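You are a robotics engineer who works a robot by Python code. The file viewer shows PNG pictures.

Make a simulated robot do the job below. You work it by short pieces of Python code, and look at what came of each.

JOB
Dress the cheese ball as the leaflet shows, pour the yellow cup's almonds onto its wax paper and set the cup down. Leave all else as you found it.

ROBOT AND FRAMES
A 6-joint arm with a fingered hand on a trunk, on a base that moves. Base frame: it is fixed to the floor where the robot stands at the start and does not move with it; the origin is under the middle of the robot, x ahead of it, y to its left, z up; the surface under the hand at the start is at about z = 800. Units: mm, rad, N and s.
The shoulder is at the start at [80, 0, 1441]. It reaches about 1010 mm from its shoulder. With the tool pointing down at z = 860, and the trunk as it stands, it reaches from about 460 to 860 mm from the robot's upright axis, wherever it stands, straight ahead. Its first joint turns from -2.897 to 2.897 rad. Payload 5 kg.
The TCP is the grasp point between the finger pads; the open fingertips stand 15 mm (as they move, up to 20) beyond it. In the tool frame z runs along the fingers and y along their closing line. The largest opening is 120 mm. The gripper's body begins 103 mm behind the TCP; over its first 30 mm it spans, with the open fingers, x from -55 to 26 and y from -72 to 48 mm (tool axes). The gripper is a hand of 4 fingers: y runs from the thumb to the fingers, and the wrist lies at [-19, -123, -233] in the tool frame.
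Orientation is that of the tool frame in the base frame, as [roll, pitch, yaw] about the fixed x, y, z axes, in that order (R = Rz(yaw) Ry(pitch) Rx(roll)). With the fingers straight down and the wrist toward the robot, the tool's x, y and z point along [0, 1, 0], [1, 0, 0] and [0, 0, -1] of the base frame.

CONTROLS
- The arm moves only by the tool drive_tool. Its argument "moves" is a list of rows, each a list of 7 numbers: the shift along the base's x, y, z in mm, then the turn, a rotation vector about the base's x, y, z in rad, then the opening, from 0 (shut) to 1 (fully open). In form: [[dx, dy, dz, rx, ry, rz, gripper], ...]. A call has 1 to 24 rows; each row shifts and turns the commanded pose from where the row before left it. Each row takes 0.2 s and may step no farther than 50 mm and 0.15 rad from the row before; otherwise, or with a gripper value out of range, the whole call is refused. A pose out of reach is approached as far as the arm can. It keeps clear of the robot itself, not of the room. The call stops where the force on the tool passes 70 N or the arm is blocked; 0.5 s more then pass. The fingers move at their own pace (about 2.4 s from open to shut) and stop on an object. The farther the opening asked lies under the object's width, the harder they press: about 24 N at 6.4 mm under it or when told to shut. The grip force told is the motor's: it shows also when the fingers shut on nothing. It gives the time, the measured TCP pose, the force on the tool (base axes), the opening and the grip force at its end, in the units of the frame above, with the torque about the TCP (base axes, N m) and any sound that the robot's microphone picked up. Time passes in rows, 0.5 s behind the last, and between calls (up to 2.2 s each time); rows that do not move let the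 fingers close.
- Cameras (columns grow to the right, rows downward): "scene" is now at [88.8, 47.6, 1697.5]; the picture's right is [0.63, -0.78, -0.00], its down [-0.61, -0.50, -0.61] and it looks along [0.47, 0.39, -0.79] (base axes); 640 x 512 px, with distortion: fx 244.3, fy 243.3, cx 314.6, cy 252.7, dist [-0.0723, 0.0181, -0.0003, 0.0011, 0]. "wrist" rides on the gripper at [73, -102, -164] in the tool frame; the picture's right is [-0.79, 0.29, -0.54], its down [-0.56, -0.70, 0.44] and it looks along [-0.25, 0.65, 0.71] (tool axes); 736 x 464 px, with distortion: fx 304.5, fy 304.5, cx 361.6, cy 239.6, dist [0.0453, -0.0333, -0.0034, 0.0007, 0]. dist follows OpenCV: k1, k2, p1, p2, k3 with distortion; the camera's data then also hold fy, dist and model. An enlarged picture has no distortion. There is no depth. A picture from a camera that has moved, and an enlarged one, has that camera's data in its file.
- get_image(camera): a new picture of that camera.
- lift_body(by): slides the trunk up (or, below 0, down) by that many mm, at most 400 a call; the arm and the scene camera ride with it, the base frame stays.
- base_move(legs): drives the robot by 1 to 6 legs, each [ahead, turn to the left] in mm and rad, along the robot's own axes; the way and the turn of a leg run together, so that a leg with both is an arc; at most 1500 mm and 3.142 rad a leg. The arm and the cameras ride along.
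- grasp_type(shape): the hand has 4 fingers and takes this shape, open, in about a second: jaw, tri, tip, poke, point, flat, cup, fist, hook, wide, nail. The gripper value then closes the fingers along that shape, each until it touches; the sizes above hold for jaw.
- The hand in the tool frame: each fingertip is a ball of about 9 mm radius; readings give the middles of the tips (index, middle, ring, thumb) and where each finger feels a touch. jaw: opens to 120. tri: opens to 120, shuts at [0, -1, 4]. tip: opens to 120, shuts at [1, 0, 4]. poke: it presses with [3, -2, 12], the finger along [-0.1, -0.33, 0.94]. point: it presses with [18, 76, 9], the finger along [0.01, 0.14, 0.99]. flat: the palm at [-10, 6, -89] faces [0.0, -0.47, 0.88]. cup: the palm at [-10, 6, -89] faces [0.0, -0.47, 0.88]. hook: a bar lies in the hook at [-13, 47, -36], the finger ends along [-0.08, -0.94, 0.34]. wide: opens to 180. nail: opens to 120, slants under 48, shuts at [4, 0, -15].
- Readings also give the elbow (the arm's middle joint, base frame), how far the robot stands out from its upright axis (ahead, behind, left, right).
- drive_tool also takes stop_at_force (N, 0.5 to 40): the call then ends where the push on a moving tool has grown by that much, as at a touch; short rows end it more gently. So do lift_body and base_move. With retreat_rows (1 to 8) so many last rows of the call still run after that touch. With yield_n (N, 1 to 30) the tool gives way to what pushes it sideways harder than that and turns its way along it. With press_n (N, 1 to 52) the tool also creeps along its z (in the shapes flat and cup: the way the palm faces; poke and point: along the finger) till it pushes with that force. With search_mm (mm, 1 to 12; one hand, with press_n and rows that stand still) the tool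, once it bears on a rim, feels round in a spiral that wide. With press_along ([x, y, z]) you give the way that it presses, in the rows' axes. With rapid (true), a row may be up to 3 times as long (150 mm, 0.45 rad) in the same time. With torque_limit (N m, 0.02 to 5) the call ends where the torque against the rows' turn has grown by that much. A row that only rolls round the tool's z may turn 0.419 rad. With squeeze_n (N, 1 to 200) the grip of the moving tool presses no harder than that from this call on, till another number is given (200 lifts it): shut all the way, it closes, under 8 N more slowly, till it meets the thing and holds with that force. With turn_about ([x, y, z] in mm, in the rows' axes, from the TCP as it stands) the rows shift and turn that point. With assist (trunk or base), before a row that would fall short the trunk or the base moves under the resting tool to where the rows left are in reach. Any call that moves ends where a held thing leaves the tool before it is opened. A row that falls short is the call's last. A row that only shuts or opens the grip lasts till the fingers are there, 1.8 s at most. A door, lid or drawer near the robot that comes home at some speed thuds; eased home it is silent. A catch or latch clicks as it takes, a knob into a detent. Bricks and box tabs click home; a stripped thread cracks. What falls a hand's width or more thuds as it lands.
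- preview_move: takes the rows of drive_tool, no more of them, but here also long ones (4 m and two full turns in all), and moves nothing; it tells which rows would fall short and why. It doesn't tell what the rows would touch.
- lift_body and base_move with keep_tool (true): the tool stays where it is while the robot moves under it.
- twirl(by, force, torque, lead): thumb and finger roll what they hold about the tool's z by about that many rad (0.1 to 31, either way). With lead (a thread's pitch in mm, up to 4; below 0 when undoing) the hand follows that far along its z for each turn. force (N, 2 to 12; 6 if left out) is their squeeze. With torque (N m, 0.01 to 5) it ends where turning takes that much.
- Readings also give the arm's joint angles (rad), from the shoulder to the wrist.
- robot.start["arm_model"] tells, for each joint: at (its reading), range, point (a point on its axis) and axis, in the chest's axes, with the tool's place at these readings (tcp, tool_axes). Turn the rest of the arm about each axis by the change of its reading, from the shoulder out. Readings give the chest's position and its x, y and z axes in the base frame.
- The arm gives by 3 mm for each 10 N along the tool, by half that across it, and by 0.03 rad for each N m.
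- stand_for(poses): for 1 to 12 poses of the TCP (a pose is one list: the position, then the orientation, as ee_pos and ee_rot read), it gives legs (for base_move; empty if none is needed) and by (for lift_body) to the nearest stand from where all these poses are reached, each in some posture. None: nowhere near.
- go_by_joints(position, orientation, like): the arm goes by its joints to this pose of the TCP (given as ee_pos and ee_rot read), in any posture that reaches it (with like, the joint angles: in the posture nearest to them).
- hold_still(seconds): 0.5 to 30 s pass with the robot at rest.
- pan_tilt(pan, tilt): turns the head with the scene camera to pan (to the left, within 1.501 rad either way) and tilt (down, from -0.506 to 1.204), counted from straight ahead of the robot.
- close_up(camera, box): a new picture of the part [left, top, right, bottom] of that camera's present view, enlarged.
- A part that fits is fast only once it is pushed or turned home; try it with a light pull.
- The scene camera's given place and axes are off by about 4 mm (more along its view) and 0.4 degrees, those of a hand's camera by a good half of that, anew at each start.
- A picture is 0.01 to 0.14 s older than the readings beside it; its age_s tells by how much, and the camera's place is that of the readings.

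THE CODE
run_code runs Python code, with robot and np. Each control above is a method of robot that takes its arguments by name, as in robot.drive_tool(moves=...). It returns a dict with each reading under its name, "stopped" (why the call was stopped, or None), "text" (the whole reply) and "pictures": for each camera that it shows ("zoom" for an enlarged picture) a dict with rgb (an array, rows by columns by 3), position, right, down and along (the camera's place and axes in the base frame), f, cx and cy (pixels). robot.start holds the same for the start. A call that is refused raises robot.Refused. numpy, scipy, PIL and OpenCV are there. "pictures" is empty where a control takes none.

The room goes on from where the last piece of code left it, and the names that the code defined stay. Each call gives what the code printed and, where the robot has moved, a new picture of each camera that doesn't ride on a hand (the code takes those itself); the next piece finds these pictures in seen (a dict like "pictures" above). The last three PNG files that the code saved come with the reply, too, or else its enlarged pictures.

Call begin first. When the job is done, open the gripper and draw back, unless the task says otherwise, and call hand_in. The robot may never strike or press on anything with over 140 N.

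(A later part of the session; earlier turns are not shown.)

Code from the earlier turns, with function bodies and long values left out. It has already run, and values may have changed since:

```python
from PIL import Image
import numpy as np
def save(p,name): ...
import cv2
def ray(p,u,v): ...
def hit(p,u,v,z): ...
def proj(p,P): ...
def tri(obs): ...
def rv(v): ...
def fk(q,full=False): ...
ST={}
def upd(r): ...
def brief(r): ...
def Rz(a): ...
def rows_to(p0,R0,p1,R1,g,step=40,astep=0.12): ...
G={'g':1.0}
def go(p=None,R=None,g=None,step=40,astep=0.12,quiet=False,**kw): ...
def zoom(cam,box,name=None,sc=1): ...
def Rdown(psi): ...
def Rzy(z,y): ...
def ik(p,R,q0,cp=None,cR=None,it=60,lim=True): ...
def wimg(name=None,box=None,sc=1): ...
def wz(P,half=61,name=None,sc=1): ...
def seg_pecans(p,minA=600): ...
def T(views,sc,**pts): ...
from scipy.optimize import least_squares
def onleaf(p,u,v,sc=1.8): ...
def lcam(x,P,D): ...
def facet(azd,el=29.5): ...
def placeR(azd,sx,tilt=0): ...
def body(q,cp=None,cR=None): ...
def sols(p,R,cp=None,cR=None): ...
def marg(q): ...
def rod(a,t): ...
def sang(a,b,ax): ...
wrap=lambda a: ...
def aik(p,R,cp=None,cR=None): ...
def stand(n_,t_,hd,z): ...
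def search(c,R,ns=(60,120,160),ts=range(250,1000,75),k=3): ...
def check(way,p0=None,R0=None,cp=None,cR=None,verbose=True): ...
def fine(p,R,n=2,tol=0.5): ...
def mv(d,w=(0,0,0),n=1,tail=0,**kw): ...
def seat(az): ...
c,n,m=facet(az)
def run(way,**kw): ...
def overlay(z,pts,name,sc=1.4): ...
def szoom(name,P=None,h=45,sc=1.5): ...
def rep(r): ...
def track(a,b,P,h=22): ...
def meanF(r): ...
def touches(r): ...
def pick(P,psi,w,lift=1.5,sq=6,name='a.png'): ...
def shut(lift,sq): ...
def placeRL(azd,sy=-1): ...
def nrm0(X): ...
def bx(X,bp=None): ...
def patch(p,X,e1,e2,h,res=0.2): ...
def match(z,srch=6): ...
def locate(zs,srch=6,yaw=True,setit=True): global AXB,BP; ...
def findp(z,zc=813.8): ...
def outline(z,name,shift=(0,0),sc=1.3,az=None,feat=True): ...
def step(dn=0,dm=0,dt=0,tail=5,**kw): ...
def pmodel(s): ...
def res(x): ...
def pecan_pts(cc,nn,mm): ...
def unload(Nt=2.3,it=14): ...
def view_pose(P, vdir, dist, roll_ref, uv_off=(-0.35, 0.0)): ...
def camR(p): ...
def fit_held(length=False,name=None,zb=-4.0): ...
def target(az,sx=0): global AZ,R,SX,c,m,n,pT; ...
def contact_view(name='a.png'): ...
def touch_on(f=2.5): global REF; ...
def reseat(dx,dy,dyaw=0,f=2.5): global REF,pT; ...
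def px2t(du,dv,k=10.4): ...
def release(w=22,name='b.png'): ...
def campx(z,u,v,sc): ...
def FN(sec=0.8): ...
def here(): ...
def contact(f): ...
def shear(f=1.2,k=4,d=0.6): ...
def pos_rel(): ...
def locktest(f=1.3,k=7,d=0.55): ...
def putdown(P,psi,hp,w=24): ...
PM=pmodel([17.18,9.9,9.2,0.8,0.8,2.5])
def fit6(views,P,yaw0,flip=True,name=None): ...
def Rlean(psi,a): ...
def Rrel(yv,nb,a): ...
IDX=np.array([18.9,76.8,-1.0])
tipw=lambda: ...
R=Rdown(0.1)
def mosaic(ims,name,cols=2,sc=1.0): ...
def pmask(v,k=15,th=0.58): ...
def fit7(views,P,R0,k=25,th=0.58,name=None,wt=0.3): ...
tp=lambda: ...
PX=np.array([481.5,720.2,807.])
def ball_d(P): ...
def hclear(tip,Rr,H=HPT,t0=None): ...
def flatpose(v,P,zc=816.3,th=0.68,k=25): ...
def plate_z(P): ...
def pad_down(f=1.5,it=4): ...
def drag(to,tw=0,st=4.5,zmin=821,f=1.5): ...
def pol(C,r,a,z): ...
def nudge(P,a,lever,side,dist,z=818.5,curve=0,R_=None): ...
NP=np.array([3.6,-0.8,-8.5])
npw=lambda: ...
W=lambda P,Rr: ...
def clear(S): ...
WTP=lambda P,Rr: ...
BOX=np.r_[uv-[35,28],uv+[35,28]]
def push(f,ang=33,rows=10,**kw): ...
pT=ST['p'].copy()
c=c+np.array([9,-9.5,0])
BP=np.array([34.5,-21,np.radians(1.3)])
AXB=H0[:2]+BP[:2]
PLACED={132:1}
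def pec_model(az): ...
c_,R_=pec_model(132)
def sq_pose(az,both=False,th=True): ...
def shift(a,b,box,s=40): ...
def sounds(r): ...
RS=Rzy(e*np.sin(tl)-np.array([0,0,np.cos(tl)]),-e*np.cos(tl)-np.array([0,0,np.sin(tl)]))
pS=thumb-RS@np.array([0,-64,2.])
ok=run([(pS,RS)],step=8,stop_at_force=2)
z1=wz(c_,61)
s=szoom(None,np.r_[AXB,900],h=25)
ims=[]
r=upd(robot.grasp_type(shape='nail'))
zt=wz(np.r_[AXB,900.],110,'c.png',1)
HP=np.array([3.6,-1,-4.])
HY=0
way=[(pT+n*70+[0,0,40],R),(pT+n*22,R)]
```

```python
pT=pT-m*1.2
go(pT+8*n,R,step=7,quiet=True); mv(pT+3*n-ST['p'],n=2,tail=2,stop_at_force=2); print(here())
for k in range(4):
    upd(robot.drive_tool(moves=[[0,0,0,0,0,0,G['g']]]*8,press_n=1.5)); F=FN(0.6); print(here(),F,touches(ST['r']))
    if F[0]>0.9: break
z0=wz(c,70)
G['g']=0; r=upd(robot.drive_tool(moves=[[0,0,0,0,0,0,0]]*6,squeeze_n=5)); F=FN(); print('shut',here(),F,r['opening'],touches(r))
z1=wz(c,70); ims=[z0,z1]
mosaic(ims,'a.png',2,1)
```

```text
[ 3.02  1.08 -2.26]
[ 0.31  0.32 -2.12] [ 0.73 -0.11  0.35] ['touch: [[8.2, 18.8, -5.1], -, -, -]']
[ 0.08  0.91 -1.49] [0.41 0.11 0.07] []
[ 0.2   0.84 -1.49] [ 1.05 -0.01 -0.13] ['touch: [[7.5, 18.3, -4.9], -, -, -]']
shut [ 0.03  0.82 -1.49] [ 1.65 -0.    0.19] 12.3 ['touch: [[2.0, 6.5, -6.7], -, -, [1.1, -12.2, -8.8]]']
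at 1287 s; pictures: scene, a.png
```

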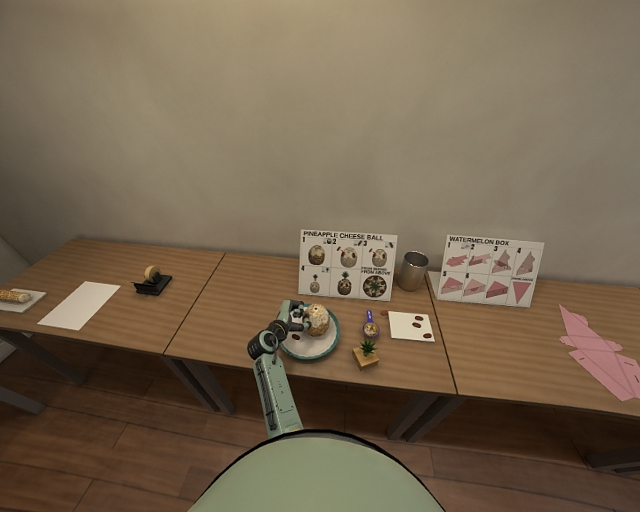

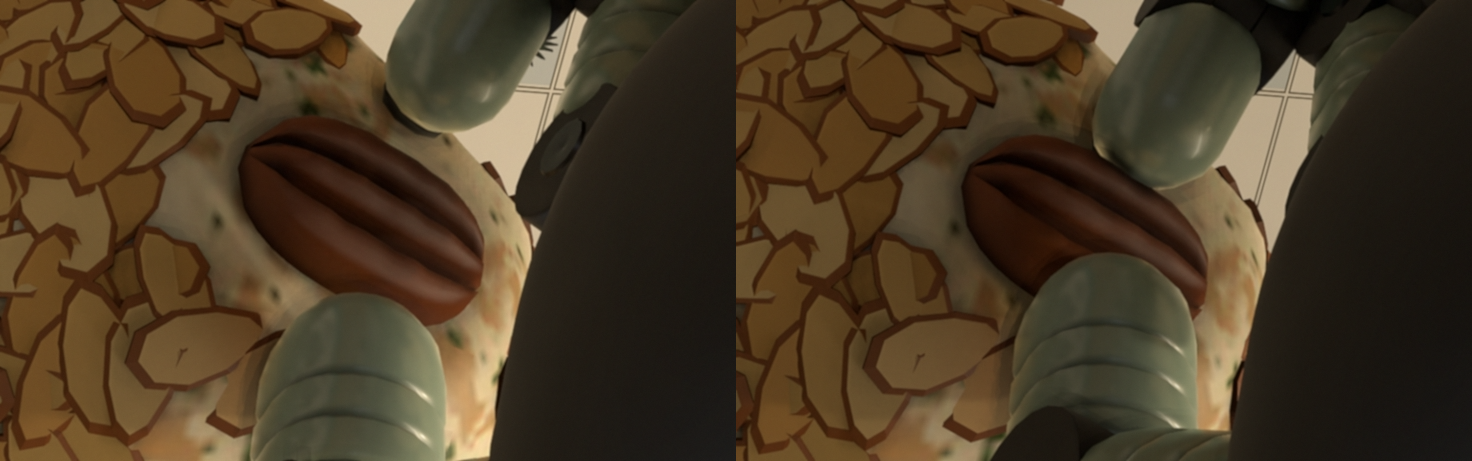

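```python
REF=zoom('scene',BOX); b,tr=push(3.8,30,rows=12,squeeze_n=7)
z1=wz(c,70); log=[]
for k in range(14):
    r=mv(n*0.25,n=1,tail=0); F=np.array(r['ft_force']); F2=FN(0.5); z=wz(c,70)
    a_,q1=shift(z1,z,(235,140,330,230)); b_,q2=shift(z1,z,(20,130,200,380))
    print(k,here(),'inst N %.1f'%(F@n),F2,'pecan-ball px',(a_-b_).round(1),'ball',b_.round(1),ST['r']['opening'])
    if F2[0]<-1.5 or np.abs(a_-b_).max()>7: break
save(z,'a.png')
```

```text
f 3.8 at [-0.4   1.06 -1.27] N 3.1 T 1.4 side 0.5 open 12.2 7.0 ball px [1, 0, 0.98] ['touch: [[1.9, 7.2, -7.6], -, -, [-0.1, -11.6, -9.2]]'] None []
0 [-0.42  1.19 -2.62] inst N 3.7 [ 3.02  3.13 -1.68] pecan-ball px [-0.1 -0. ] ball [ 0.6 -4. ] 11.9
1 [-0.18  1.17 -2.69] inst N 0.9 [ 1.95  2.5  -0.65] pecan-ball px [-0.1 -0. ] ball [ 0.2 -4.1] 11.8
2 [-0.29  1.12 -2.62] inst N 2.2 [1.89 2.73 0.23] pecan-ball px [-0.   0.2] ball [ 0.7 -3.7] 11.8
3 [-0.29  1.12 -2.62] inst N 1.7 [ 2.27  2.57 -0.66] pecan-ball px [-0.   0.2] ball [ 0.7 -3.7] 11.8
4 [ 0.38 -0.42 -1.56] inst N 0.2 [-0.13 -0.17 -0.24] pecan-ball px [-5.9 -9.5] ball [-1.9 -5.5] 11.5
at 1295 s; pictures: scene, a.png
```

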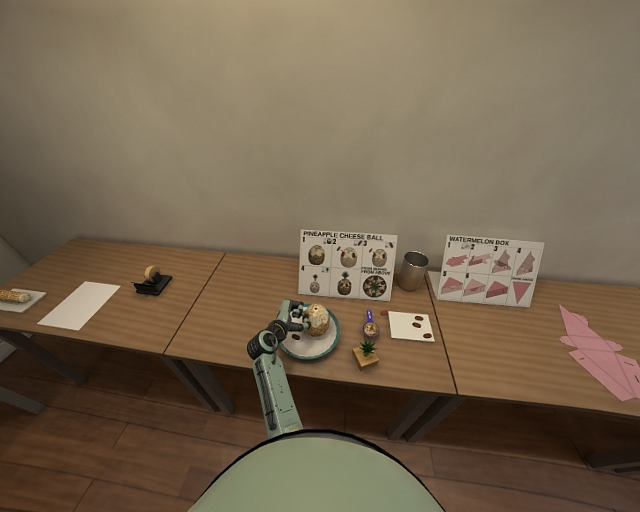

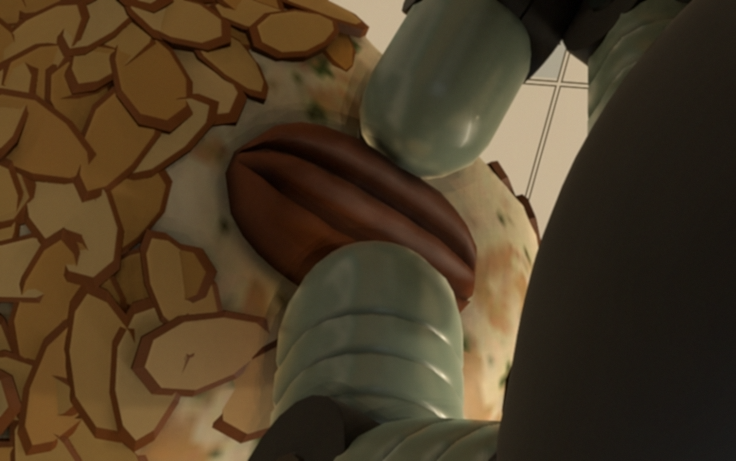

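```python
mv(n*3,n=2); mv(m*3.0,n=2,tail=2); print(here())
print(contact(2.5),here()); contact_view('b.png')
b,tr=push(3.5,15,rows=10)
F=unload(1.2,14); print(F)
z1=wz(c,70)
for k in range(14):
    r=mv(n*0.2+(m*F[1]+np.cross(n,m)*F[2])*0.12,n=1,tail=0); Fi=np.array(r['ft_force']); F=FN(0.6); z=wz(c,70)
    a_,q1=shift(z1,z,(245,140,330,230)); b_,q2=shift(z1,z,(20,130,200,380))
    print(k,here(),'inst N %.1f'%(Fi@n),F,'pecan-ball px',(a_-b_).round(1),'ball',b_.round(1),ST['r']['opening'])
    if F[0]<-1.4 or np.abs(a_-b_).max()>4: break
save(z,'a.png')
```

```text
[ 1.02  3.59 -2.12]
[3.1  1.34 0.57] [ 0.44  1.27 -0.92]
matched 1 shift px [0. 0.] px/mm 6.87
f 3.5 at [ 0.2   1.41 -0.78] N 3.4 T 1.3 side -0.7 open 11.5 7.5 ball px [1, -1, 0.99] ['touch: [[-1.2, 6.8, -6.9], -, -, [0.3, -12.5, -8.6]]'] None []
step (0.45, 0.16, -0.11) at n 0.1 m 1.6 t -1.1  N 2.0 T -0.6 side 0.7 11.5 ['touch: [[-0.6, 7.6, -7.2], -, -, [0.2, -12.3, -8.2]]'] 
[ 2.   -0.65  0.69]
0 [ 0.12  1.57 -1.06] inst N 1.7 [ 2.06 -1.08  0.46] pecan-ball px [0. 0.] ball [-0.1 -0. ] 11.5
1 [ 0.12  1.57 -1.06] inst N 1.6 [ 1.85 -0.56  0.39] pecan-ball px [ 0. -0.] ball [-0.1  0. ] 11.5
2 [ 0.12  1.57 -1.06] inst N 3.1 [ 2.29 -0.64  0.43] pecan-ball px [-0.  0.] ball [-0.1  0. ] 11.5
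3 [ 0.89  1.48 -1.06] inst N 0.7 [0.93 0.37 0.43] pecan-ball px [ 0.5 -1.6] ball [ 0.2 -0.2] 10.9
4 [-0.82  2.91 -1.7 ] inst N 2.2 [ 1.6   0.76 -0.61] pecan-ball px [-4.3 -7.6] ball [-9.  -0.4] 10.9
at 1309 s; pictures: scene, b.png, a.png
```

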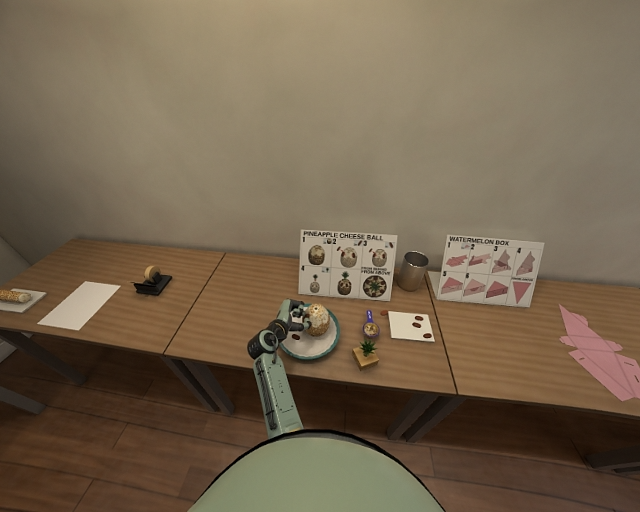

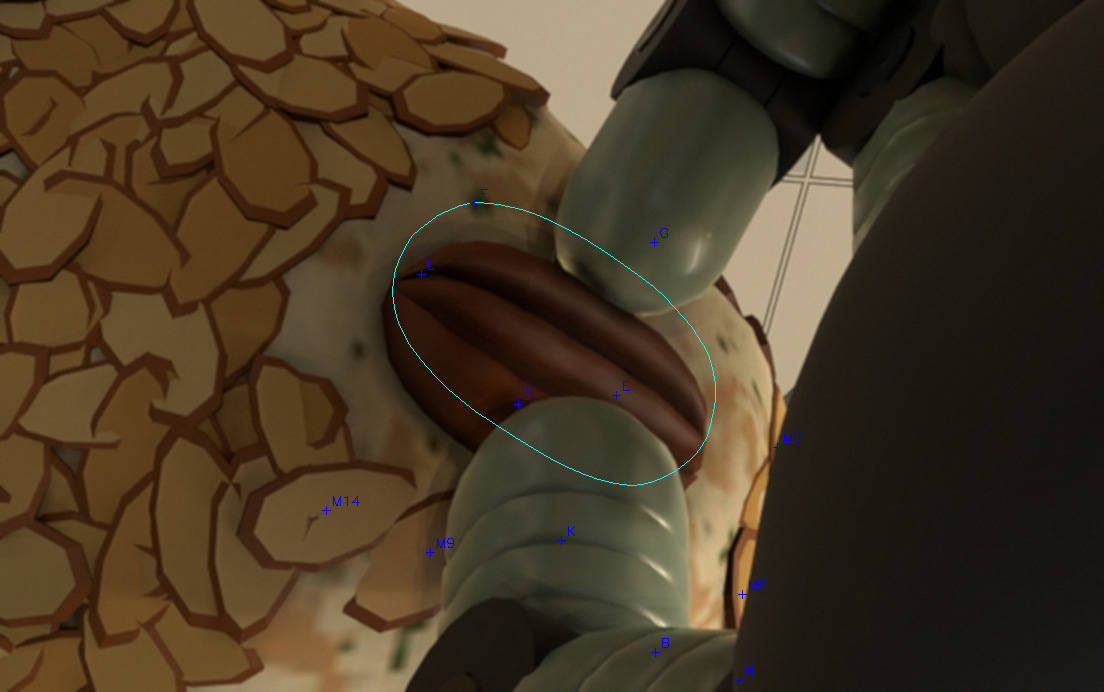

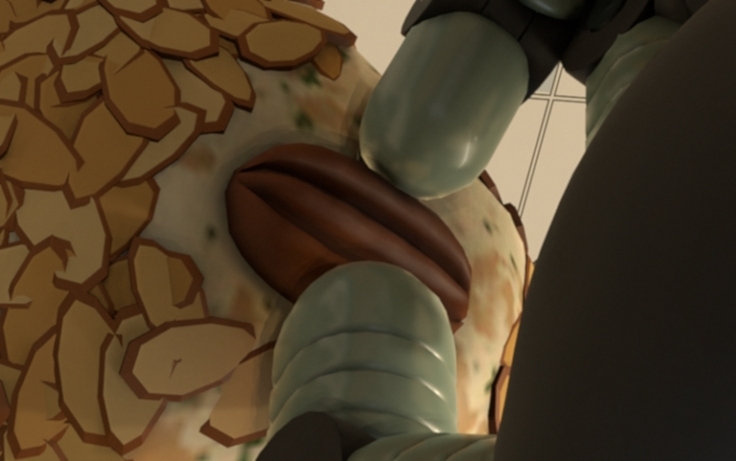

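```python
def pshift(a,b):
    g=pmask(a,15,0.6); cs,_=cv2.findContours(g,cv2.RETR_EXTERNAL,cv2.CHAIN_APPROX_NONE); uv=proj(a,ST['p']+ST['R']@HP)[0]
    C=min([c__ for c__ in cs if cv2.contourArea(c__)>4000],key=lambda c__:np.linalg.norm(c__[:,0].mean(0)-uv))[:,0]
    x0,y0=C[np.argmin(C[:,0]+0.5*C[:,1])]
    a_,q1=shift(a,b,(x0+8,y0-12,x0+80,y0+55)); b_,q2=shift(a,b,BBOX)
    return a_-b_,b_,q1,q2
BBOX=(20,130,200,380)
def settle(fp=3.8,ang=18,Nmax=2.7,tol=0.95,tries=4):
    for t in range(tries):
        push(fp,ang,rows=12); zr=wz(c,70); F=FN(1.0)
        for k in range(12):
            d,b_,q1,q2=pshift(zr,wz(c,70)); print('     F',F,'slip',d.round(1),'ball',b_.round(1),q1,q2)
            if np.abs(d).max()>1.2 or F[0]<0.6: break
            if F[0]<Nmax and abs(F[1])<tol and abs(F[2])<tol: return zr
            mv(n*float(np.clip((F[0]-1.9)*0.18,-0.3,0.3))+m*float(np.clip(F[1]*0.18,-.3,.3))+np.cross(n,m)*float(np.clip(F[2]*0.18,-.3,.3)),tail=2); F=FN(1.0)
    return None
def letgo(zr,w=22):
    for sq in (4,2.2,1):
        r=upd(robot.drive_tool(moves=[[0,0,0,0,0,0,0]]*6,squeeze_n=sq)); F=meanF(r); d,b_,q1,q2=pshift(zr,wz(c,70))
        print('  sq',sq,r['opening'],r['grip_force'],'N %.1f T %.1f side %.1f'%(F@n,F@m,F@np.cross(n,m)),'slip',d.round(1))
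        if np.abs(d).max()>1.5: return False
    G['g']=w/120; r=mv([0,0,0],tail=3); z=wz(c,70); d,b_,q1,q2=pshift(zr,z); print('  open',r['opening'],touches(r),'slip',d.round(1),q1); save(z,'a.png'); return True
mv(n*3.5,n=2); mv(R@np.array([0,1.5,0])+m*0.5,n=2,tail=2); print(here())
print(contact(2.5),here()); contact_view('b.png')
```

```text
[ 2.66  1.74 -0.78]
[2.19 0.87 0.54] [-0.13  1.26 -0.99]
matched 1 shift px [0. 0.] px/mm 6.88
at 1313 s; pictures: scene, b.png
```

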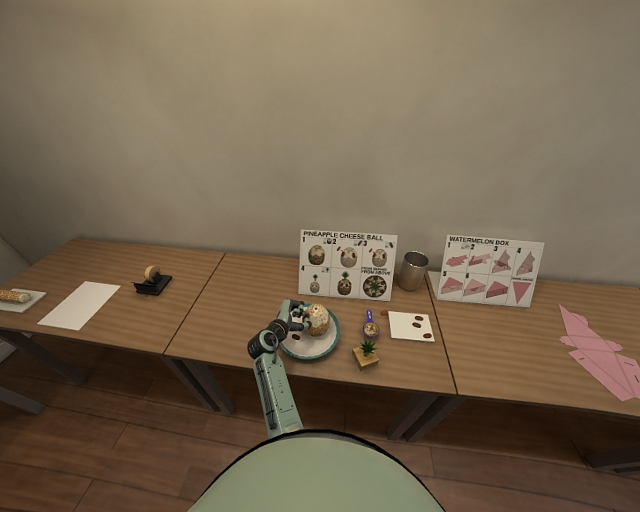

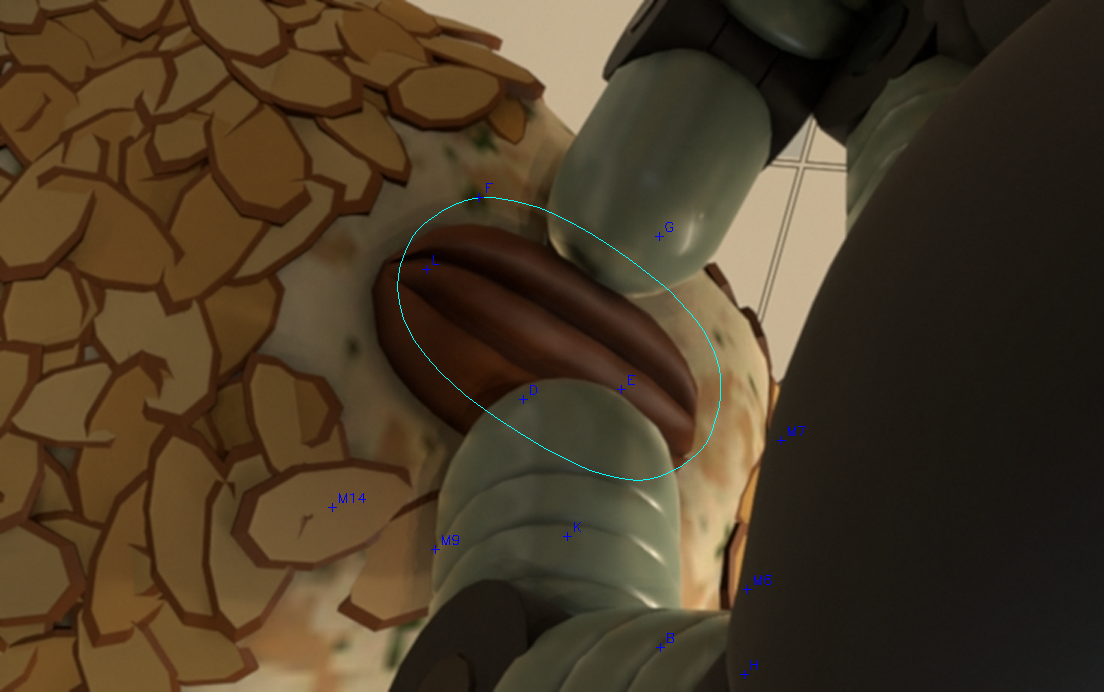

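```python
mv(n*3.5,n=2); mv(R@np.array([0,1.3,0])+m*1.0,n=2,tail=2); print(here())
print(contact(2.5),here()); contact_view('b.png'); REF=zoom('scene',BOX)
zr=settle()
if zr is not None:
    ok=letgo(zr); print(ok)
    if ok:
        upd(robot.hold_still(seconds=1)); mv(n*12,n=4); mv(n*25,n=3); szoom('c.png',c,h=25)
```

```text
[ 2.22  3.83 -0.07]
[ 3.03  1.2  -0.8 ] [-0.13  4.13  1.13]
matched 0 shift px [0. 0.] px/mm 6.97
f 3.8 at [-0.7   3.99  0.85] N 2.8 T 1.6 side 0.5 open 11.8 6.5 ball px [1, 0, 0.99] ['touch: [[-0.1, 6.3, -6.7], -, -, [-0.9, -12.6, -7.3]]'] None []
     F [2.78 1.54 0.62] slip [ 0. -0.] ball [-0. -0.] 0.99 1.0
     F [ 1.42 -0.16 -1.48] slip [-1.5  1.2] ball [ 7.1 -2.8] 0.98 0.98
f 3.8 at [-1.81  4.04  0.28] N 2.7 T 1.8 side 0.6 open 12.2 6.8 ball px [1, -1, 0.98] ['touch: [[0.2, 7.1, -8.4], -, -, [0.1, -11.8, -7.2]]'] None []
     F [2.81 1.9  0.44] slip [0. 0.] ball [ 0. -0.] 0.99 1.0
     F [2.72 1.6  0.48] slip [-0.  0.] ball [0. 0.] 0.99 1.0
     F [ 4.04  3.   -0.76] slip [ 2. -1.] ball [-2.9 -1.3] 0.98 0.98
f 3.8 at [-2.16  4.13  0.35] N 3.4 T 2.8 side 0.4 open 12.3 7.4 ball px [2, -1, 0.99] ['touch: [[0.1, 6.7, -7.4], -, -, [0.0, -12.3, -7.9]]'] None []
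     F [3.43 3.24 0.71] slip [-0. -0.] ball [0. 0.] 0.99 1.0
     F [ 1.17 -0.21 -0.32] slip [-1.1 -7.3] ball [-19.2 -16.9] 0.97 0.99
f 3.8 at [-2.32  3.99 -0.  ] N 3.1 T 1.6 side 0.5 open 12.4 6.9 ball px [3, -1, 0.98] ['touch: [[0.6, 7.4, -8.9], -, -, [1.2, -11.2, -8.3]]'] None []
     F [3.21 1.26 0.04] slip [-0.4  0. ] ball [-1.5  2.2] 0.99 0.99
     F [ 3.76  0.97 -0.57] slip [-0.5  0. ] ball [-1.5  2.2] 0.98 0.99
     F [ 3.86  0.9  -0.62] slip [-0.5  0. ] ball [-1.5  2.2] 0.99 0.99
     F [ 3.54  0.78 -0.32] slip [-0.5  0. ] ball [-1.4  2.2] 0.99 0.99
     F [ 1.79 -0.81  0.4 ] slip [-1.6  1. ] ball [0.9 4.6] 0.99 0.98
at 1348 s; pictures: scene, b.png
```

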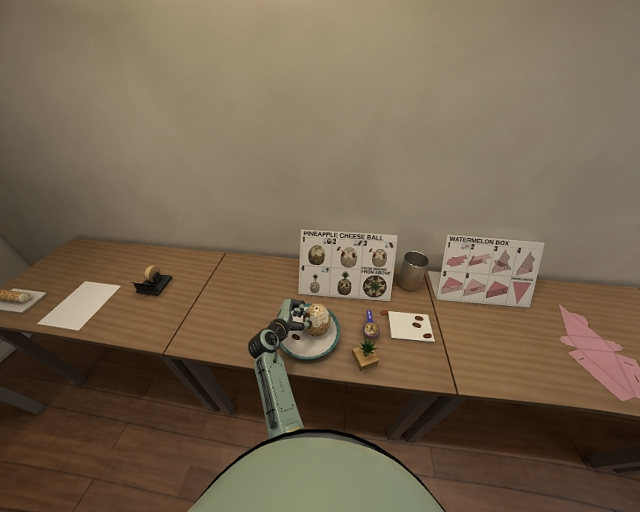

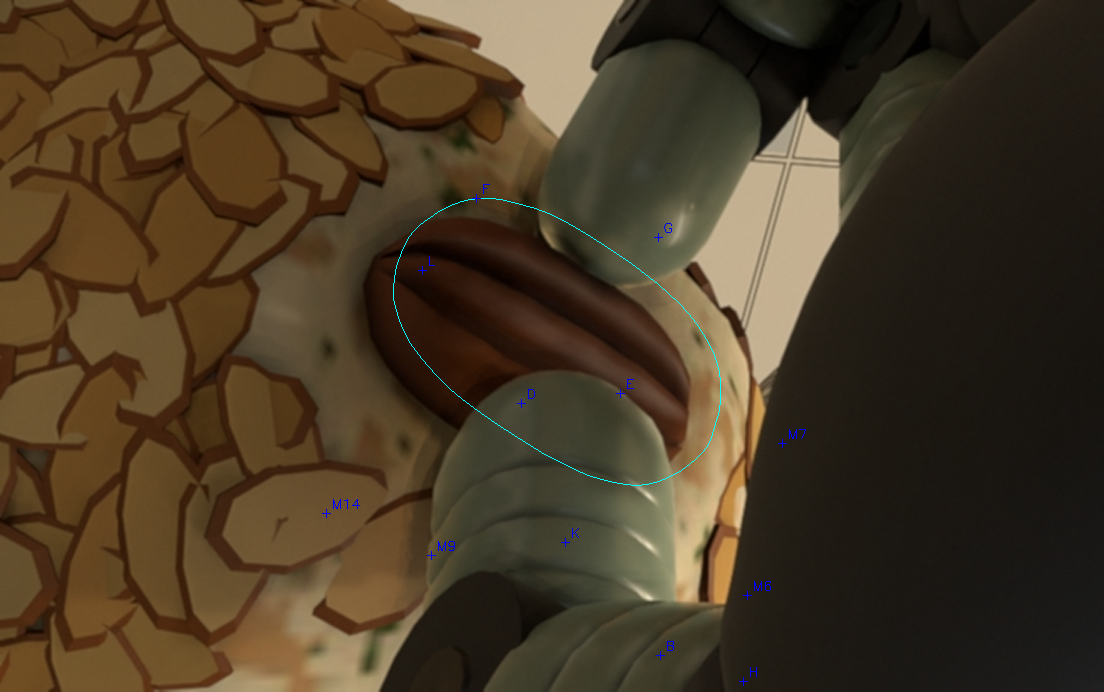

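```python
def letgo(zr,w=22,lim=3.0):
    for sq in (4,2.2,1):
        r=upd(robot.drive_tool(moves=[[0,0,0,0,0,0,0]]*6,squeeze_n=sq)); F=meanF(r); d,b_,q1,q2=pshift(zr,wz(c,70))
        print('  sq',sq,r['opening'],r['grip_force'],'N %.1f T %.1f side %.1f'%(F@n,F@m,F@np.cross(n,m)),'slip',d.round(1),b_.round(1))
        if np.abs(d).max()>lim: return False
    G['g']=w/120; r=mv([0,0,0],tail=3); z=wz(c,70); d,b_,q1,q2=pshift(zr,z); print('  open',r['opening'],touches(r),'slip',d.round(1),q1); save(z,'a.png'); return True
zr=wz(c,70); print(FN())
ok=letgo(zr); print(ok)
if ok:
    upd(robot.hold_still(seconds=1)); mv(n*12,n=4); mv(n*25,n=3); szoom('c.png',c,h=25)
```

```text
[ 2.03 -1.16  0.11]
  sq 4 11.5 3.7 N 1.6 T -1.1 side -0.0 slip [-0.2 -0.4] [0.1 4.2]
  sq 2.2 11.9 2.0 N 1.6 T -1.1 side -0.0 slip [ 0.2 -0.5] [0.3 4.1]
  sq 1 11.7 0.8 N 1.6 T -0.7 side 0.2 slip [ 1.5 -1.7] [-3.9  6.8]
  open 20.8 ['touch: [[9.0, 14.1, -4.9], -, -, -]'] slip [ 1.2 -1.8] 0.97
True
at 1358 s; pictures: scene, a.png, c.png
```

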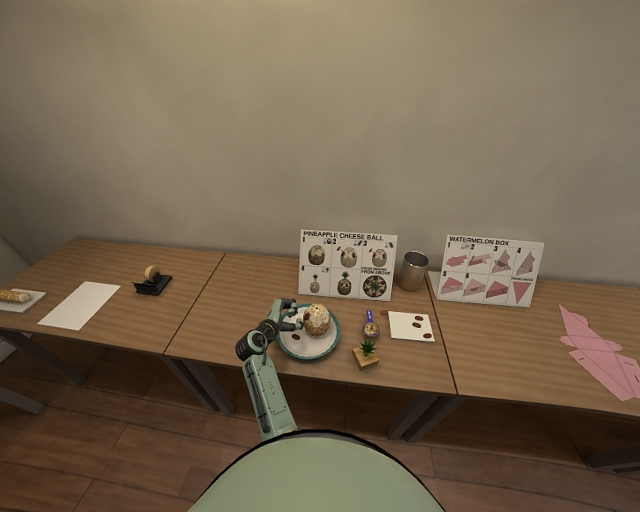

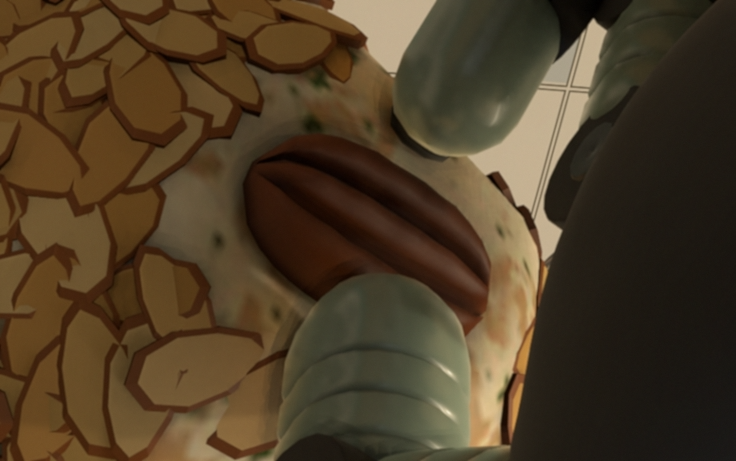

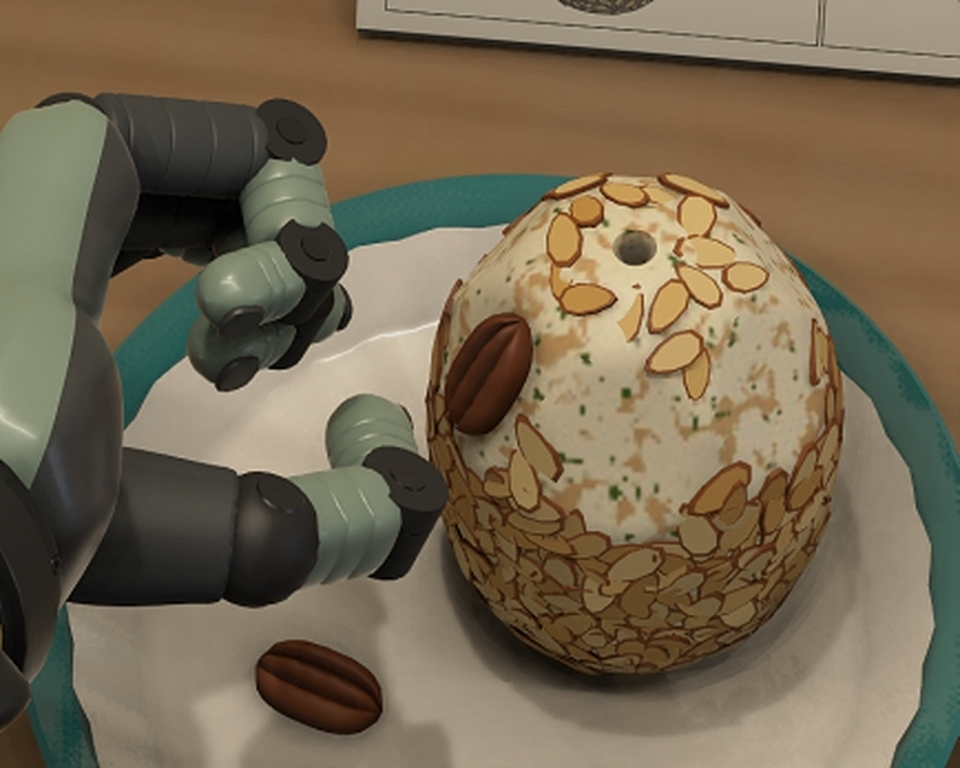

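```python
run([(ST['p']+n*25+[0,0,50],R),(np.array([440,690,1020.]),Rdown(0.3))],step=30)
r=upd(robot.grasp_type(shape='point')); G['g']=1.0
zt=wz(np.r_[AXB,900.],110,'c.png',1); locate([zt],srch=8)
RP=Rlean(np.radians(35),np.radians(12))
run([(np.array([490,735,930.])-RP@IDX,RP)])
nudge(PX,86,12.5,1,22,z=818,curve=50)
go(np.array([415,660,905.]),Rdown(0.3),quiet=True); za=wz(PX,61,'a.png'); PX,aX=flatpose(za,PX,808.8,th=0.62)
```

```text
ball [ 37.04 -24.71] yaw deg 3.8 n 11 ['A', 'B', 'C', 'H', 'J', 'K', 'M1', 'M2', 'M9', 'M10', 'M14'] med res 0.14
start [502.32 731.27 818.  ] (np.float64(-4.8), np.float64(18.7), np.float64(2.0))
[503.45 732.79 817.8 ] None []
[492.25 730.69 816.7 ] None []
[486.17 731.19 819.9 ] None []
[480.77 727.29 816.2 ] None ['touch: [[21.4, 78.3, 7.5], -, -, -]']
[477.34 723.8  817.78] None []
[461.  714.4] [22.3 35.5] long axis 106
at 1375 s; pictures: scene, c.png, a.png
```

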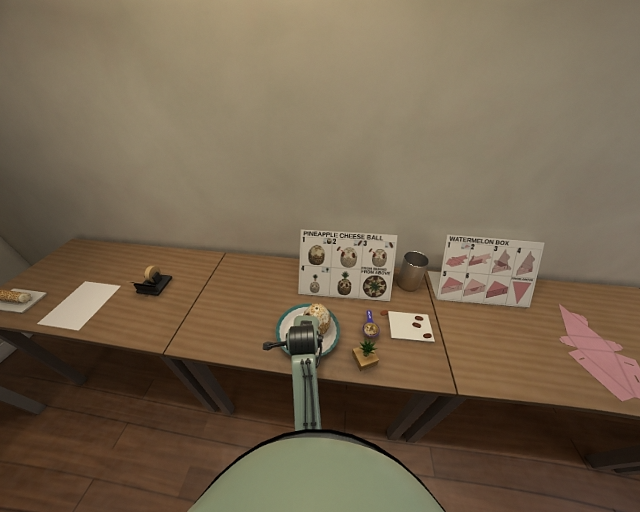

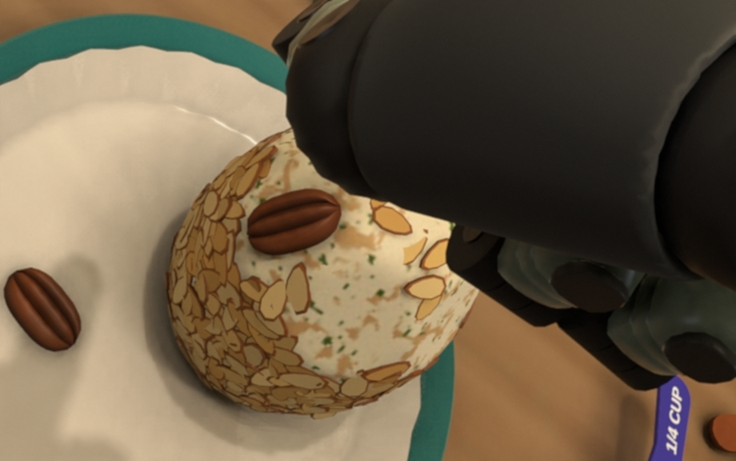

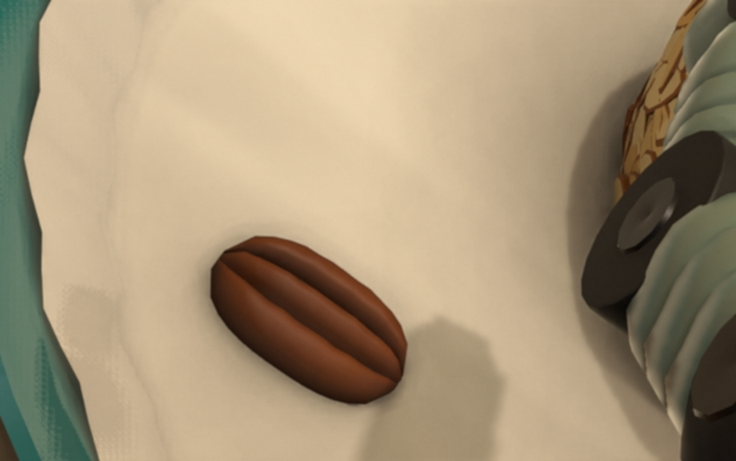

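```python
nudge(PX,aX-180,13,1,12,z=819,curve=35)
go(np.array([415,660,905.]),Rdown(0.3),quiet=True); za=wz(PX,61,'a.png'); PX,aX=flatpose(za,PX,808.8,th=0.62)
```

```text
start [445.29 696.41 819.  ] (np.float64(52.5), np.float64(0.9), np.float64(3.0))
[448.82 696.32 818.11] None []
[456.72 701.42 818.41] None []
[459.78 704.95 818.66] None []
[466.3 720.5] [22.4 35.8] long axis 119
at 1384 s; pictures: scene, a.png
```

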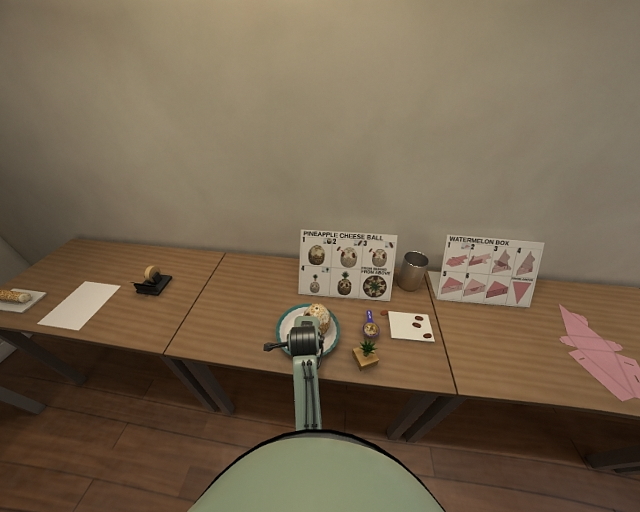

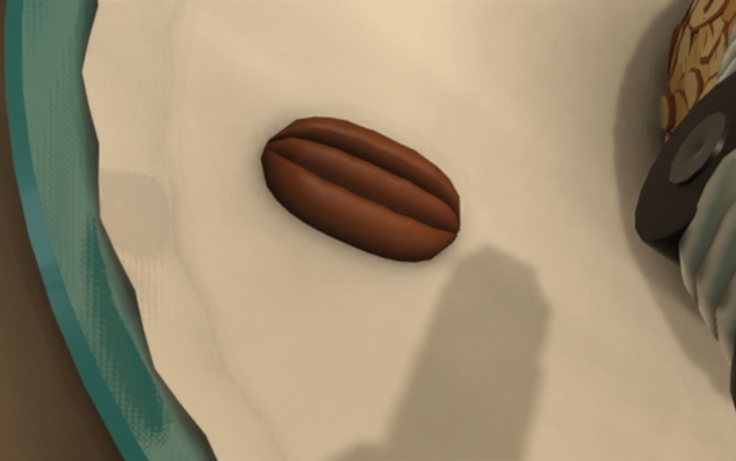

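```python
nudge(PX,aX-180,13,1,9,z=819,curve=20)
go(np.array([420,665,905.]),Rdown(0.3),quiet=True); za=wz(PX,61,'a.png'); PX,aX=flatpose(za,PX,808.8,th=0.62)
go(np.array([420,690,960.]),Rdown(0.5),quiet=True)
r=upd(robot.grasp_type(shape='nail')); G['g']=28/120; mv([0,0,0],tail=3)
zb=wz(PX,61); PX2,aX2=flatpose(zb,PX,808.8,th=0.62)
HN=np.array([(3.6,-0.8,-8.5,2),(4,24,-15.4,9),(3,-24,-16,9),(3,41,-24,11),(3,-43,-22,11),(3,50,-48,12),(3,-50,-50,14),(8,-48,-85,22),(-35,30,-38,12),(-35,3,-42,12),(-12,32,-36,12),(-12,5,-36,11),(-38,38,-70,14),(-38,15,-105,22),(-35,-25,-120,22),(-35,-55,-145,24),(73,-102,-164,25)])
for psi in (aX-90,aX-82):
  for a in (8,12,18):
    Rr=Rlean(np.radians(psi),np.radians(a)); print(psi,a,hclear(np.r_[PX[:2],810],Rr,HN))
```

```text
start [455.16 699.37 819.  ] (np.float64(42.3), np.float64(1.6), np.float64(3.0))
[453.26 700.39 819.01] None []
[462.96 704.89 820.31] None []
[466.16 706.39 816.41] None []
[472.5 723.4] [22.2 36. ] long axis 128
[472.3 725.2] [21.6 35.6] long axis 127
38.1263313293457 8 (np.float64(6.2), np.float64(0.8), np.float64(1.0))
38.1263313293457 12 (np.float64(9.0), np.float64(0.6), np.float64(1.0))
38.1263313293457 18 (np.float64(12.5), np.float64(-0.5), np.float64(1.0))
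46.1263313293457 8 (np.float64(9.1), np.float64(0.8), np.float64(1.0))
46.1263313293457 12 (np.float64(11.5), np.float64(0.7), np.float64(1.0))
46.1263313293457 18 (np.float64(15.3), np.float64(0.4), np.float64(1.0))
at 1398 s; pictures: scene, a.png
```

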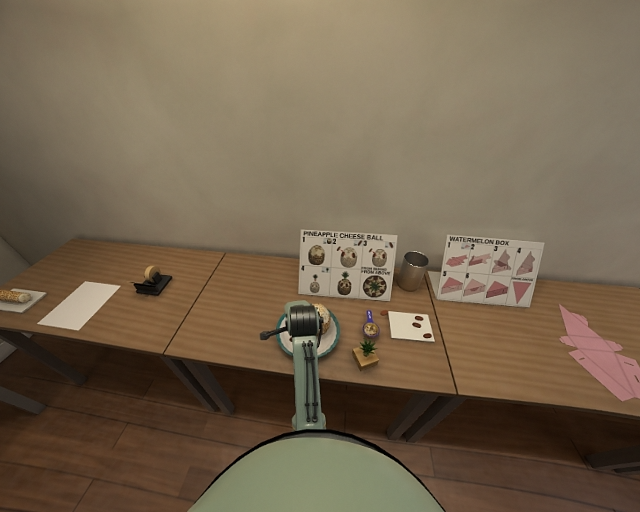

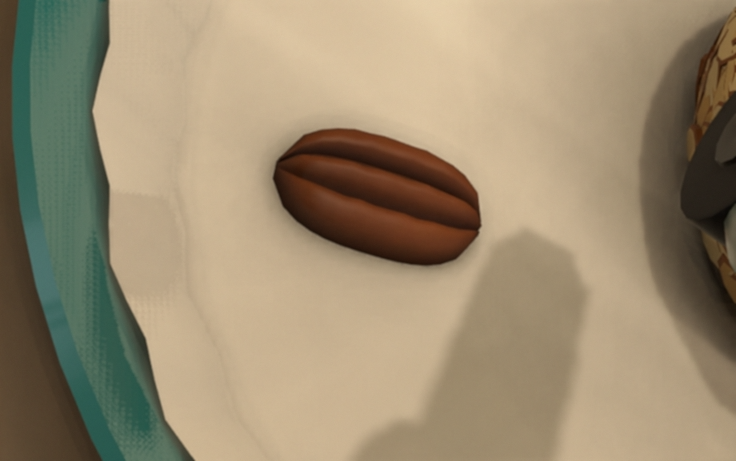

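```python
def pec_clear(p,Rr,H=None,skip=None):
    H=HN if H is None else H; P=p+H[:,:3]@Rr.T; d=999
    for az in PLACED:
        if az==skip: continue
        c__,R__=pec_model(az)
        for s_ in (-8,0,8): d=min(d,(np.linalg.norm(P-(c__+R__[:,0]*s_),axis=1)-H[:,3]-10).min())
    return round(float(d),1)
RA=Rlean(np.radians(44),np.radians(11)); t0=np.array([472.4,724.5,810.])
for dz,dx in [(100,-14),(50,-8),(20,-2),(0,0)]:
    t=t0+[dx*0.72,-dx*0.69,dz]; print(dz,hclear(t,RA,HN),pec_clear(t-RA@NP,RA))
way=[W(t0+[-14,14,120],RA),W(t0+[-6,6,50],RA),W(t0+[-1,1,20],RA)]
print(check(way)); run(way[:1],step=25); ok=run(way[1:],step=10,stop_at_force=2); print(ok,npw())
if ok:
    r=mv(t0+[0,0,5]-npw(),n=4,tail=2,stop_at_force=2.5); print(npw(),r['stopped'],touches(r))
    for k in range(3):
        upd(robot.drive_tool(moves=[[0,0,0,0,0,0,G['g']]]*8,press_n=1.8,press_along=[0,0,-1])); r=upd(robot.hold_still(seconds=0.6))
        print(npw(),meanF(r),touches(r))
        if meanF(r)[2]>1: break
wz(PX,61,'a.png')
```

```text
100 (np.float64(50.1), np.float64(93.8), np.float64(101.0)) 41.0
50 (np.float64(22.8), np.float64(47.8), np.float64(51.0)) 16.3
20 (np.float64(12.7), np.float64(20.7), np.float64(21.0)) 19.4
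0 (np.float64(11.6), np.float64(0.7), np.float64(1.0)) 8.9
  seg [462.56 735.35 922.34] marg 0.39 jump 0.02 {'leaf': 242, 'ball': 69, 'crown': 206, 'tin': 533, 'table': 138, 'cup': 276} [-0.27  0.17  0.    1.93  0.   -1.44 -0.32]
  seg [470.56 727.35 852.34] marg 0.57 jump 0.01 {'leaf': 203, 'ball': 23, 'crown': 196, 'tin': 529, 'table': 68, 'cup': 254} [-0.25  0.13  0.    1.78  0.02 -1.24 -0.35]
  seg [475.56 722.35 822.34] marg 0.77 jump 0.01 {'leaf': 186, 'ball': 9, 'crown': 173, 'tin': 521, 'table': 38, 'cup': 240} [-0.23  0.12  0.    1.7   0.03 -1.15 -0.36]
True
True [470.8  724.92 831.34]
[471.3  724.12 814.34] None []
[470.74 724.71 811.57] [ 0.1  -0.72  2.6 ] ['touch: [[8.0, 18.4, -6.2], -, -, -]']
at 1408 s; pictures: scene, a.png
```

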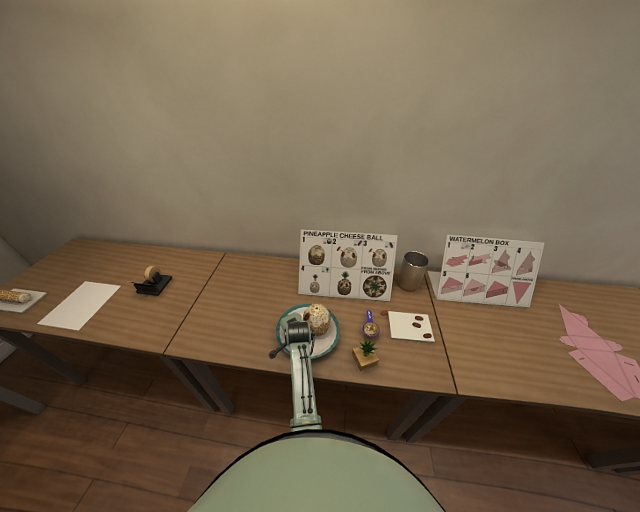

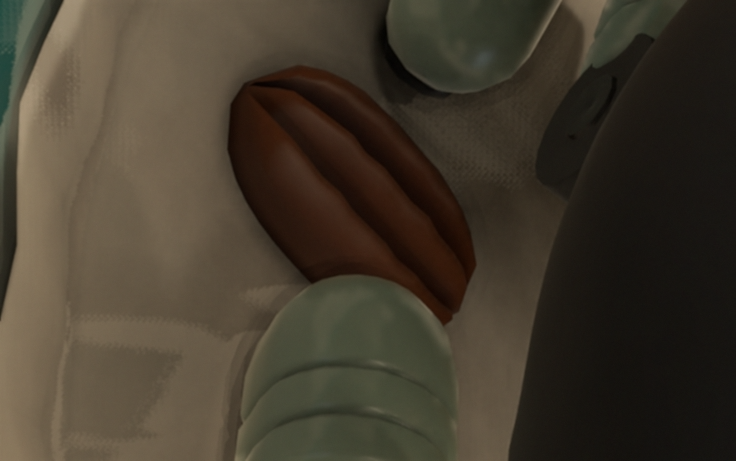

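```python
r=mv([0,0,1.6],tail=2); print(npw(),meanF(r)); Rpick=ST['R'].copy(); ppick=ST['p'].copy()
G['g']=0; r=upd(robot.drive_tool(moves=[[0,0,0,0,0,0,0]]*6,squeeze_n=5.5)); print(npw(),meanF(r),r['opening'],r['grip_force'],touches(r))
r=mv([-1,1,10],n=3,tail=1); ims=[]
for k in range(2):
    r=upd(robot.hold_still(seconds=2)); print(r['opening'],r['grip_force'],touches(r)); ims.append(wz(npw(),50))
mosaic(ims,'a.png',2,0.9)
```

```text
[472.25 723.62 812.27] [-0.08  0.03  0.71]
[471.94 723.21 812.67] [0.07 0.13 0.92] 9.7 5.3 ['touch: [[2.7, 5.3, -7.0], -, -, [0.3, -13.0, -7.4]]']
9.4 5.8 ['touch: [[0.0, 5.9, -6.7], -, -, [0.1, -13.1, -6.8]]']
9.4 5.4 ['touch: [[0.3, 6.0, -6.7], -, -, [0.0, -12.8, -7.2]]']
at 1416 s; pictures: scene, a.png
```

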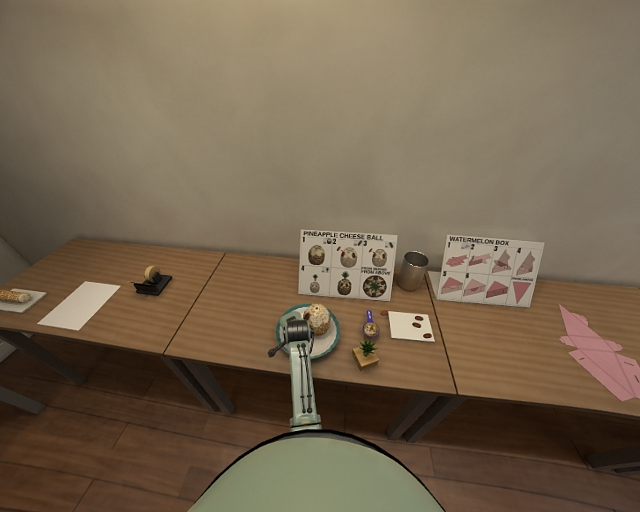

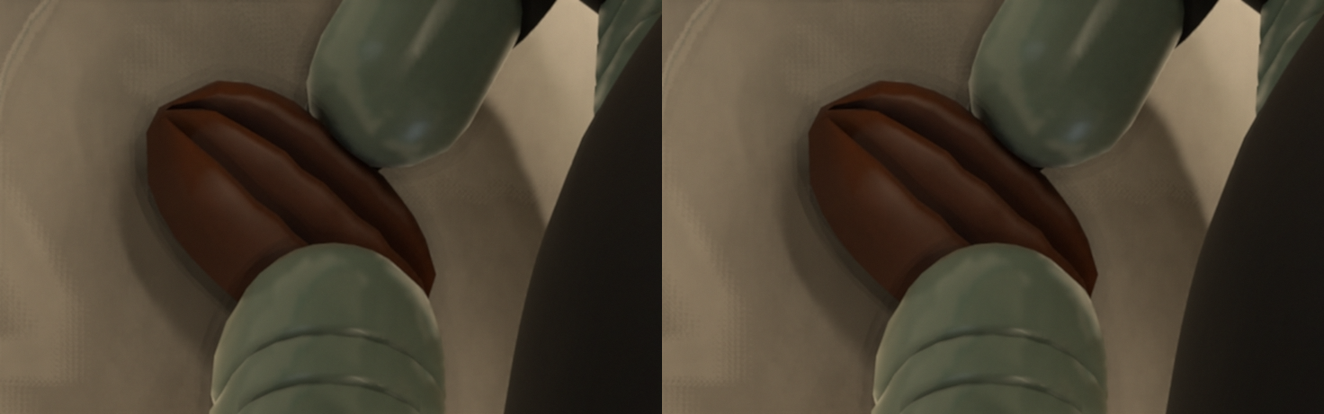

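```python
def RTm(a): c__,s__=np.cos(a),np.sin(a); return np.array([[c__,0,s__],[0,1,0],[-s__,0,c__]])
HT=0.0
def fit_held(length=False,name=None,zb=-4.0):
    z=wz(ST['p']+ST['R']@[3,0,-7],61); w=z['full']; Rt=ST['R']; pt=np.array(w['position'])-Rt@np.array([73,-102,-164.])
    im=z['rgb'].astype(float); msk=((im[...,1]/(im[...,0]+1)<0.62)&(im[...,0]>10)).astype('uint8'); msk=cv2.morphologyEx(msk,cv2.MORPH_CLOSE,np.ones((5,5),'uint8')); msk=cv2.morphologyEx(msk,cv2.MORPH_OPEN,np.ones((5,5),'uint8'))
    def model(x): return pt+((PM@Rz(x[2]+(np.pi/2 if length else 0)).T*[1,1,-1])@RTm(HT).T+[x[0],x[1],zb])@Rt.T
    roi=np.zeros_like(msk); cv2.fillConvexPoly(roi,cv2.convexHull(proj(z,model([2.5,-1,0])).astype('int32')),1); roi=cv2.dilate(roi,np.ones((61,61),'uint8'))
    cs,_=cv2.findContours(msk*roi,cv2.RETR_EXTERNAL,cv2.CHAIN_APPROX_NONE); C=max(cs,key=cv2.contourArea)[:,0].astype(float)
    ang=np.radians(np.r_[150:281:10,-20:21:10] if not length else np.r_[170:261:10,-20:21:10]); Dd=np.c_[np.cos(ang),np.sin(ang)]; sup=(C@Dd.T).max(0)+0.8
    s=least_squares(lambda x:(proj(z,model(x))@Dd.T).max(0)-sup,[2.5,-1,0.01],loss='soft_l1',f_scale=2,diff_step=1e-3)
    print('held',s.x[:2],'yaw',np.degrees(s.x[2]).round(1),'res px',np.abs(s.fun).mean().round(1))
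    if name:
        o=z['rgb'].copy(); cv2.polylines(o,[cv2.convexHull(proj(z,model(s.x)).astype('int32'))],True,(0,255,255),1); Image.fromarray(o).save(name)
    return np.array([s.x[0],s.x[1],zb]),s.x[2]
def target(az,sx=0):
    global c,n,m,R,pT,AZ,SX
    AZ,SX=az,sx; a=az+np.degrees(BP[2]); c,n,m=facet(a); R=(placeRL(a) if sx==0 else placeR(a,sx))@Rz(-HY)@RTm(HT).T; pT=c-0.5*n-R@HP
HT=np.radians(11); HP,hy=fit_held(name='a.png'); HY=0
run([W([458,738,880],RA),W([450,730,960],RA),(np.array([480,650,1040.]),Rdown(0.2))],step=15,astep=0.08); print(ST['r']['opening'])
zt=wz(np.r_[AXB,900.],110,'c.png',1); locate([zt],srch=8)
for az,sx in [(252,1),(192,-1),(192,1)]:
    target(az,sx); print(az,sx,pec_clear(pT,R)); print(check([(pT+n*25,R),(pT,R)],pT+n*70+[0,0,40],R))
```

```text
held [ 7.05 -3.86] yaw 5.4 res px 2.8
9.7
ball [ 37.13 -24.08] yaw deg 3.6 n 16 ['hole', 'A', 'B', 'C', 'G', 'H', 'J', 'K', 'M1', 'M2', 'M6', 'M7', 'M9', 'M10', 'M12', 'M14'] med res 0.06
252 1 48.5
  seg [542.02 599.68 910.6 ] marg 0.61 jump 0.01 {'leaf': 205, 'ball': 42, 'crown': 24, 'tin': 356, 'table': 101, 'cup': 82} [ 0.28  0.02  0.    1.8   0.61 -0.97  0.39]
  seg [547.41 620.76 898.29] marg 0.77 jump 0.0 {'leaf': 190, 'ball': 20, 'crown': 24, 'tin': 358, 'table': 89, 'cup': 82} [ 0.23  0.03  0.    1.75  0.58 -0.91  0.42]
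True
192 -1 10.7
  seg [500.8  649.15 923.98] marg 0.44 jump 0.02 {'leaf': 274, 'ball': 42, 'crown': 76, 'tin': 469, 'table': 85, 'cup': 167} [ 0.21 -0.11  0.    1.84  1.15 -1.   -2.56]
  seg [521.75 655.02 911.67] marg 0.4 jump 0.01 {'leaf': 249, 'ball': 20, 'crown': 58, 'tin': 453, 'table': 69, 'cup': 154} [ 0.19 -0.05  0.    1.75  1.16 -0.97 -2.6 ]
True
192 1 14.4
  seg [495.59 639.68 910.6 ] marg 0.45 jump 0.02 {'leaf': 278, 'ball': 42, 'crown': 83, 'tin': 475, 'table': 101, 'cup': 173} [-0.46  0.    0.    1.81 -0.95 -1.4   2.26]
  seg [516.54 645.55 898.29] marg 0.6 jump 0.01 {'leaf': 253, 'ball': 20, 'crown': 81, 'tin': 459, 'table': 89, 'cup': 157} [-0.44  0.05  0.    1.73 -0.95 -1.36  2.29]
True
at 1421 s; pictures: scene, a.png, c.png
```

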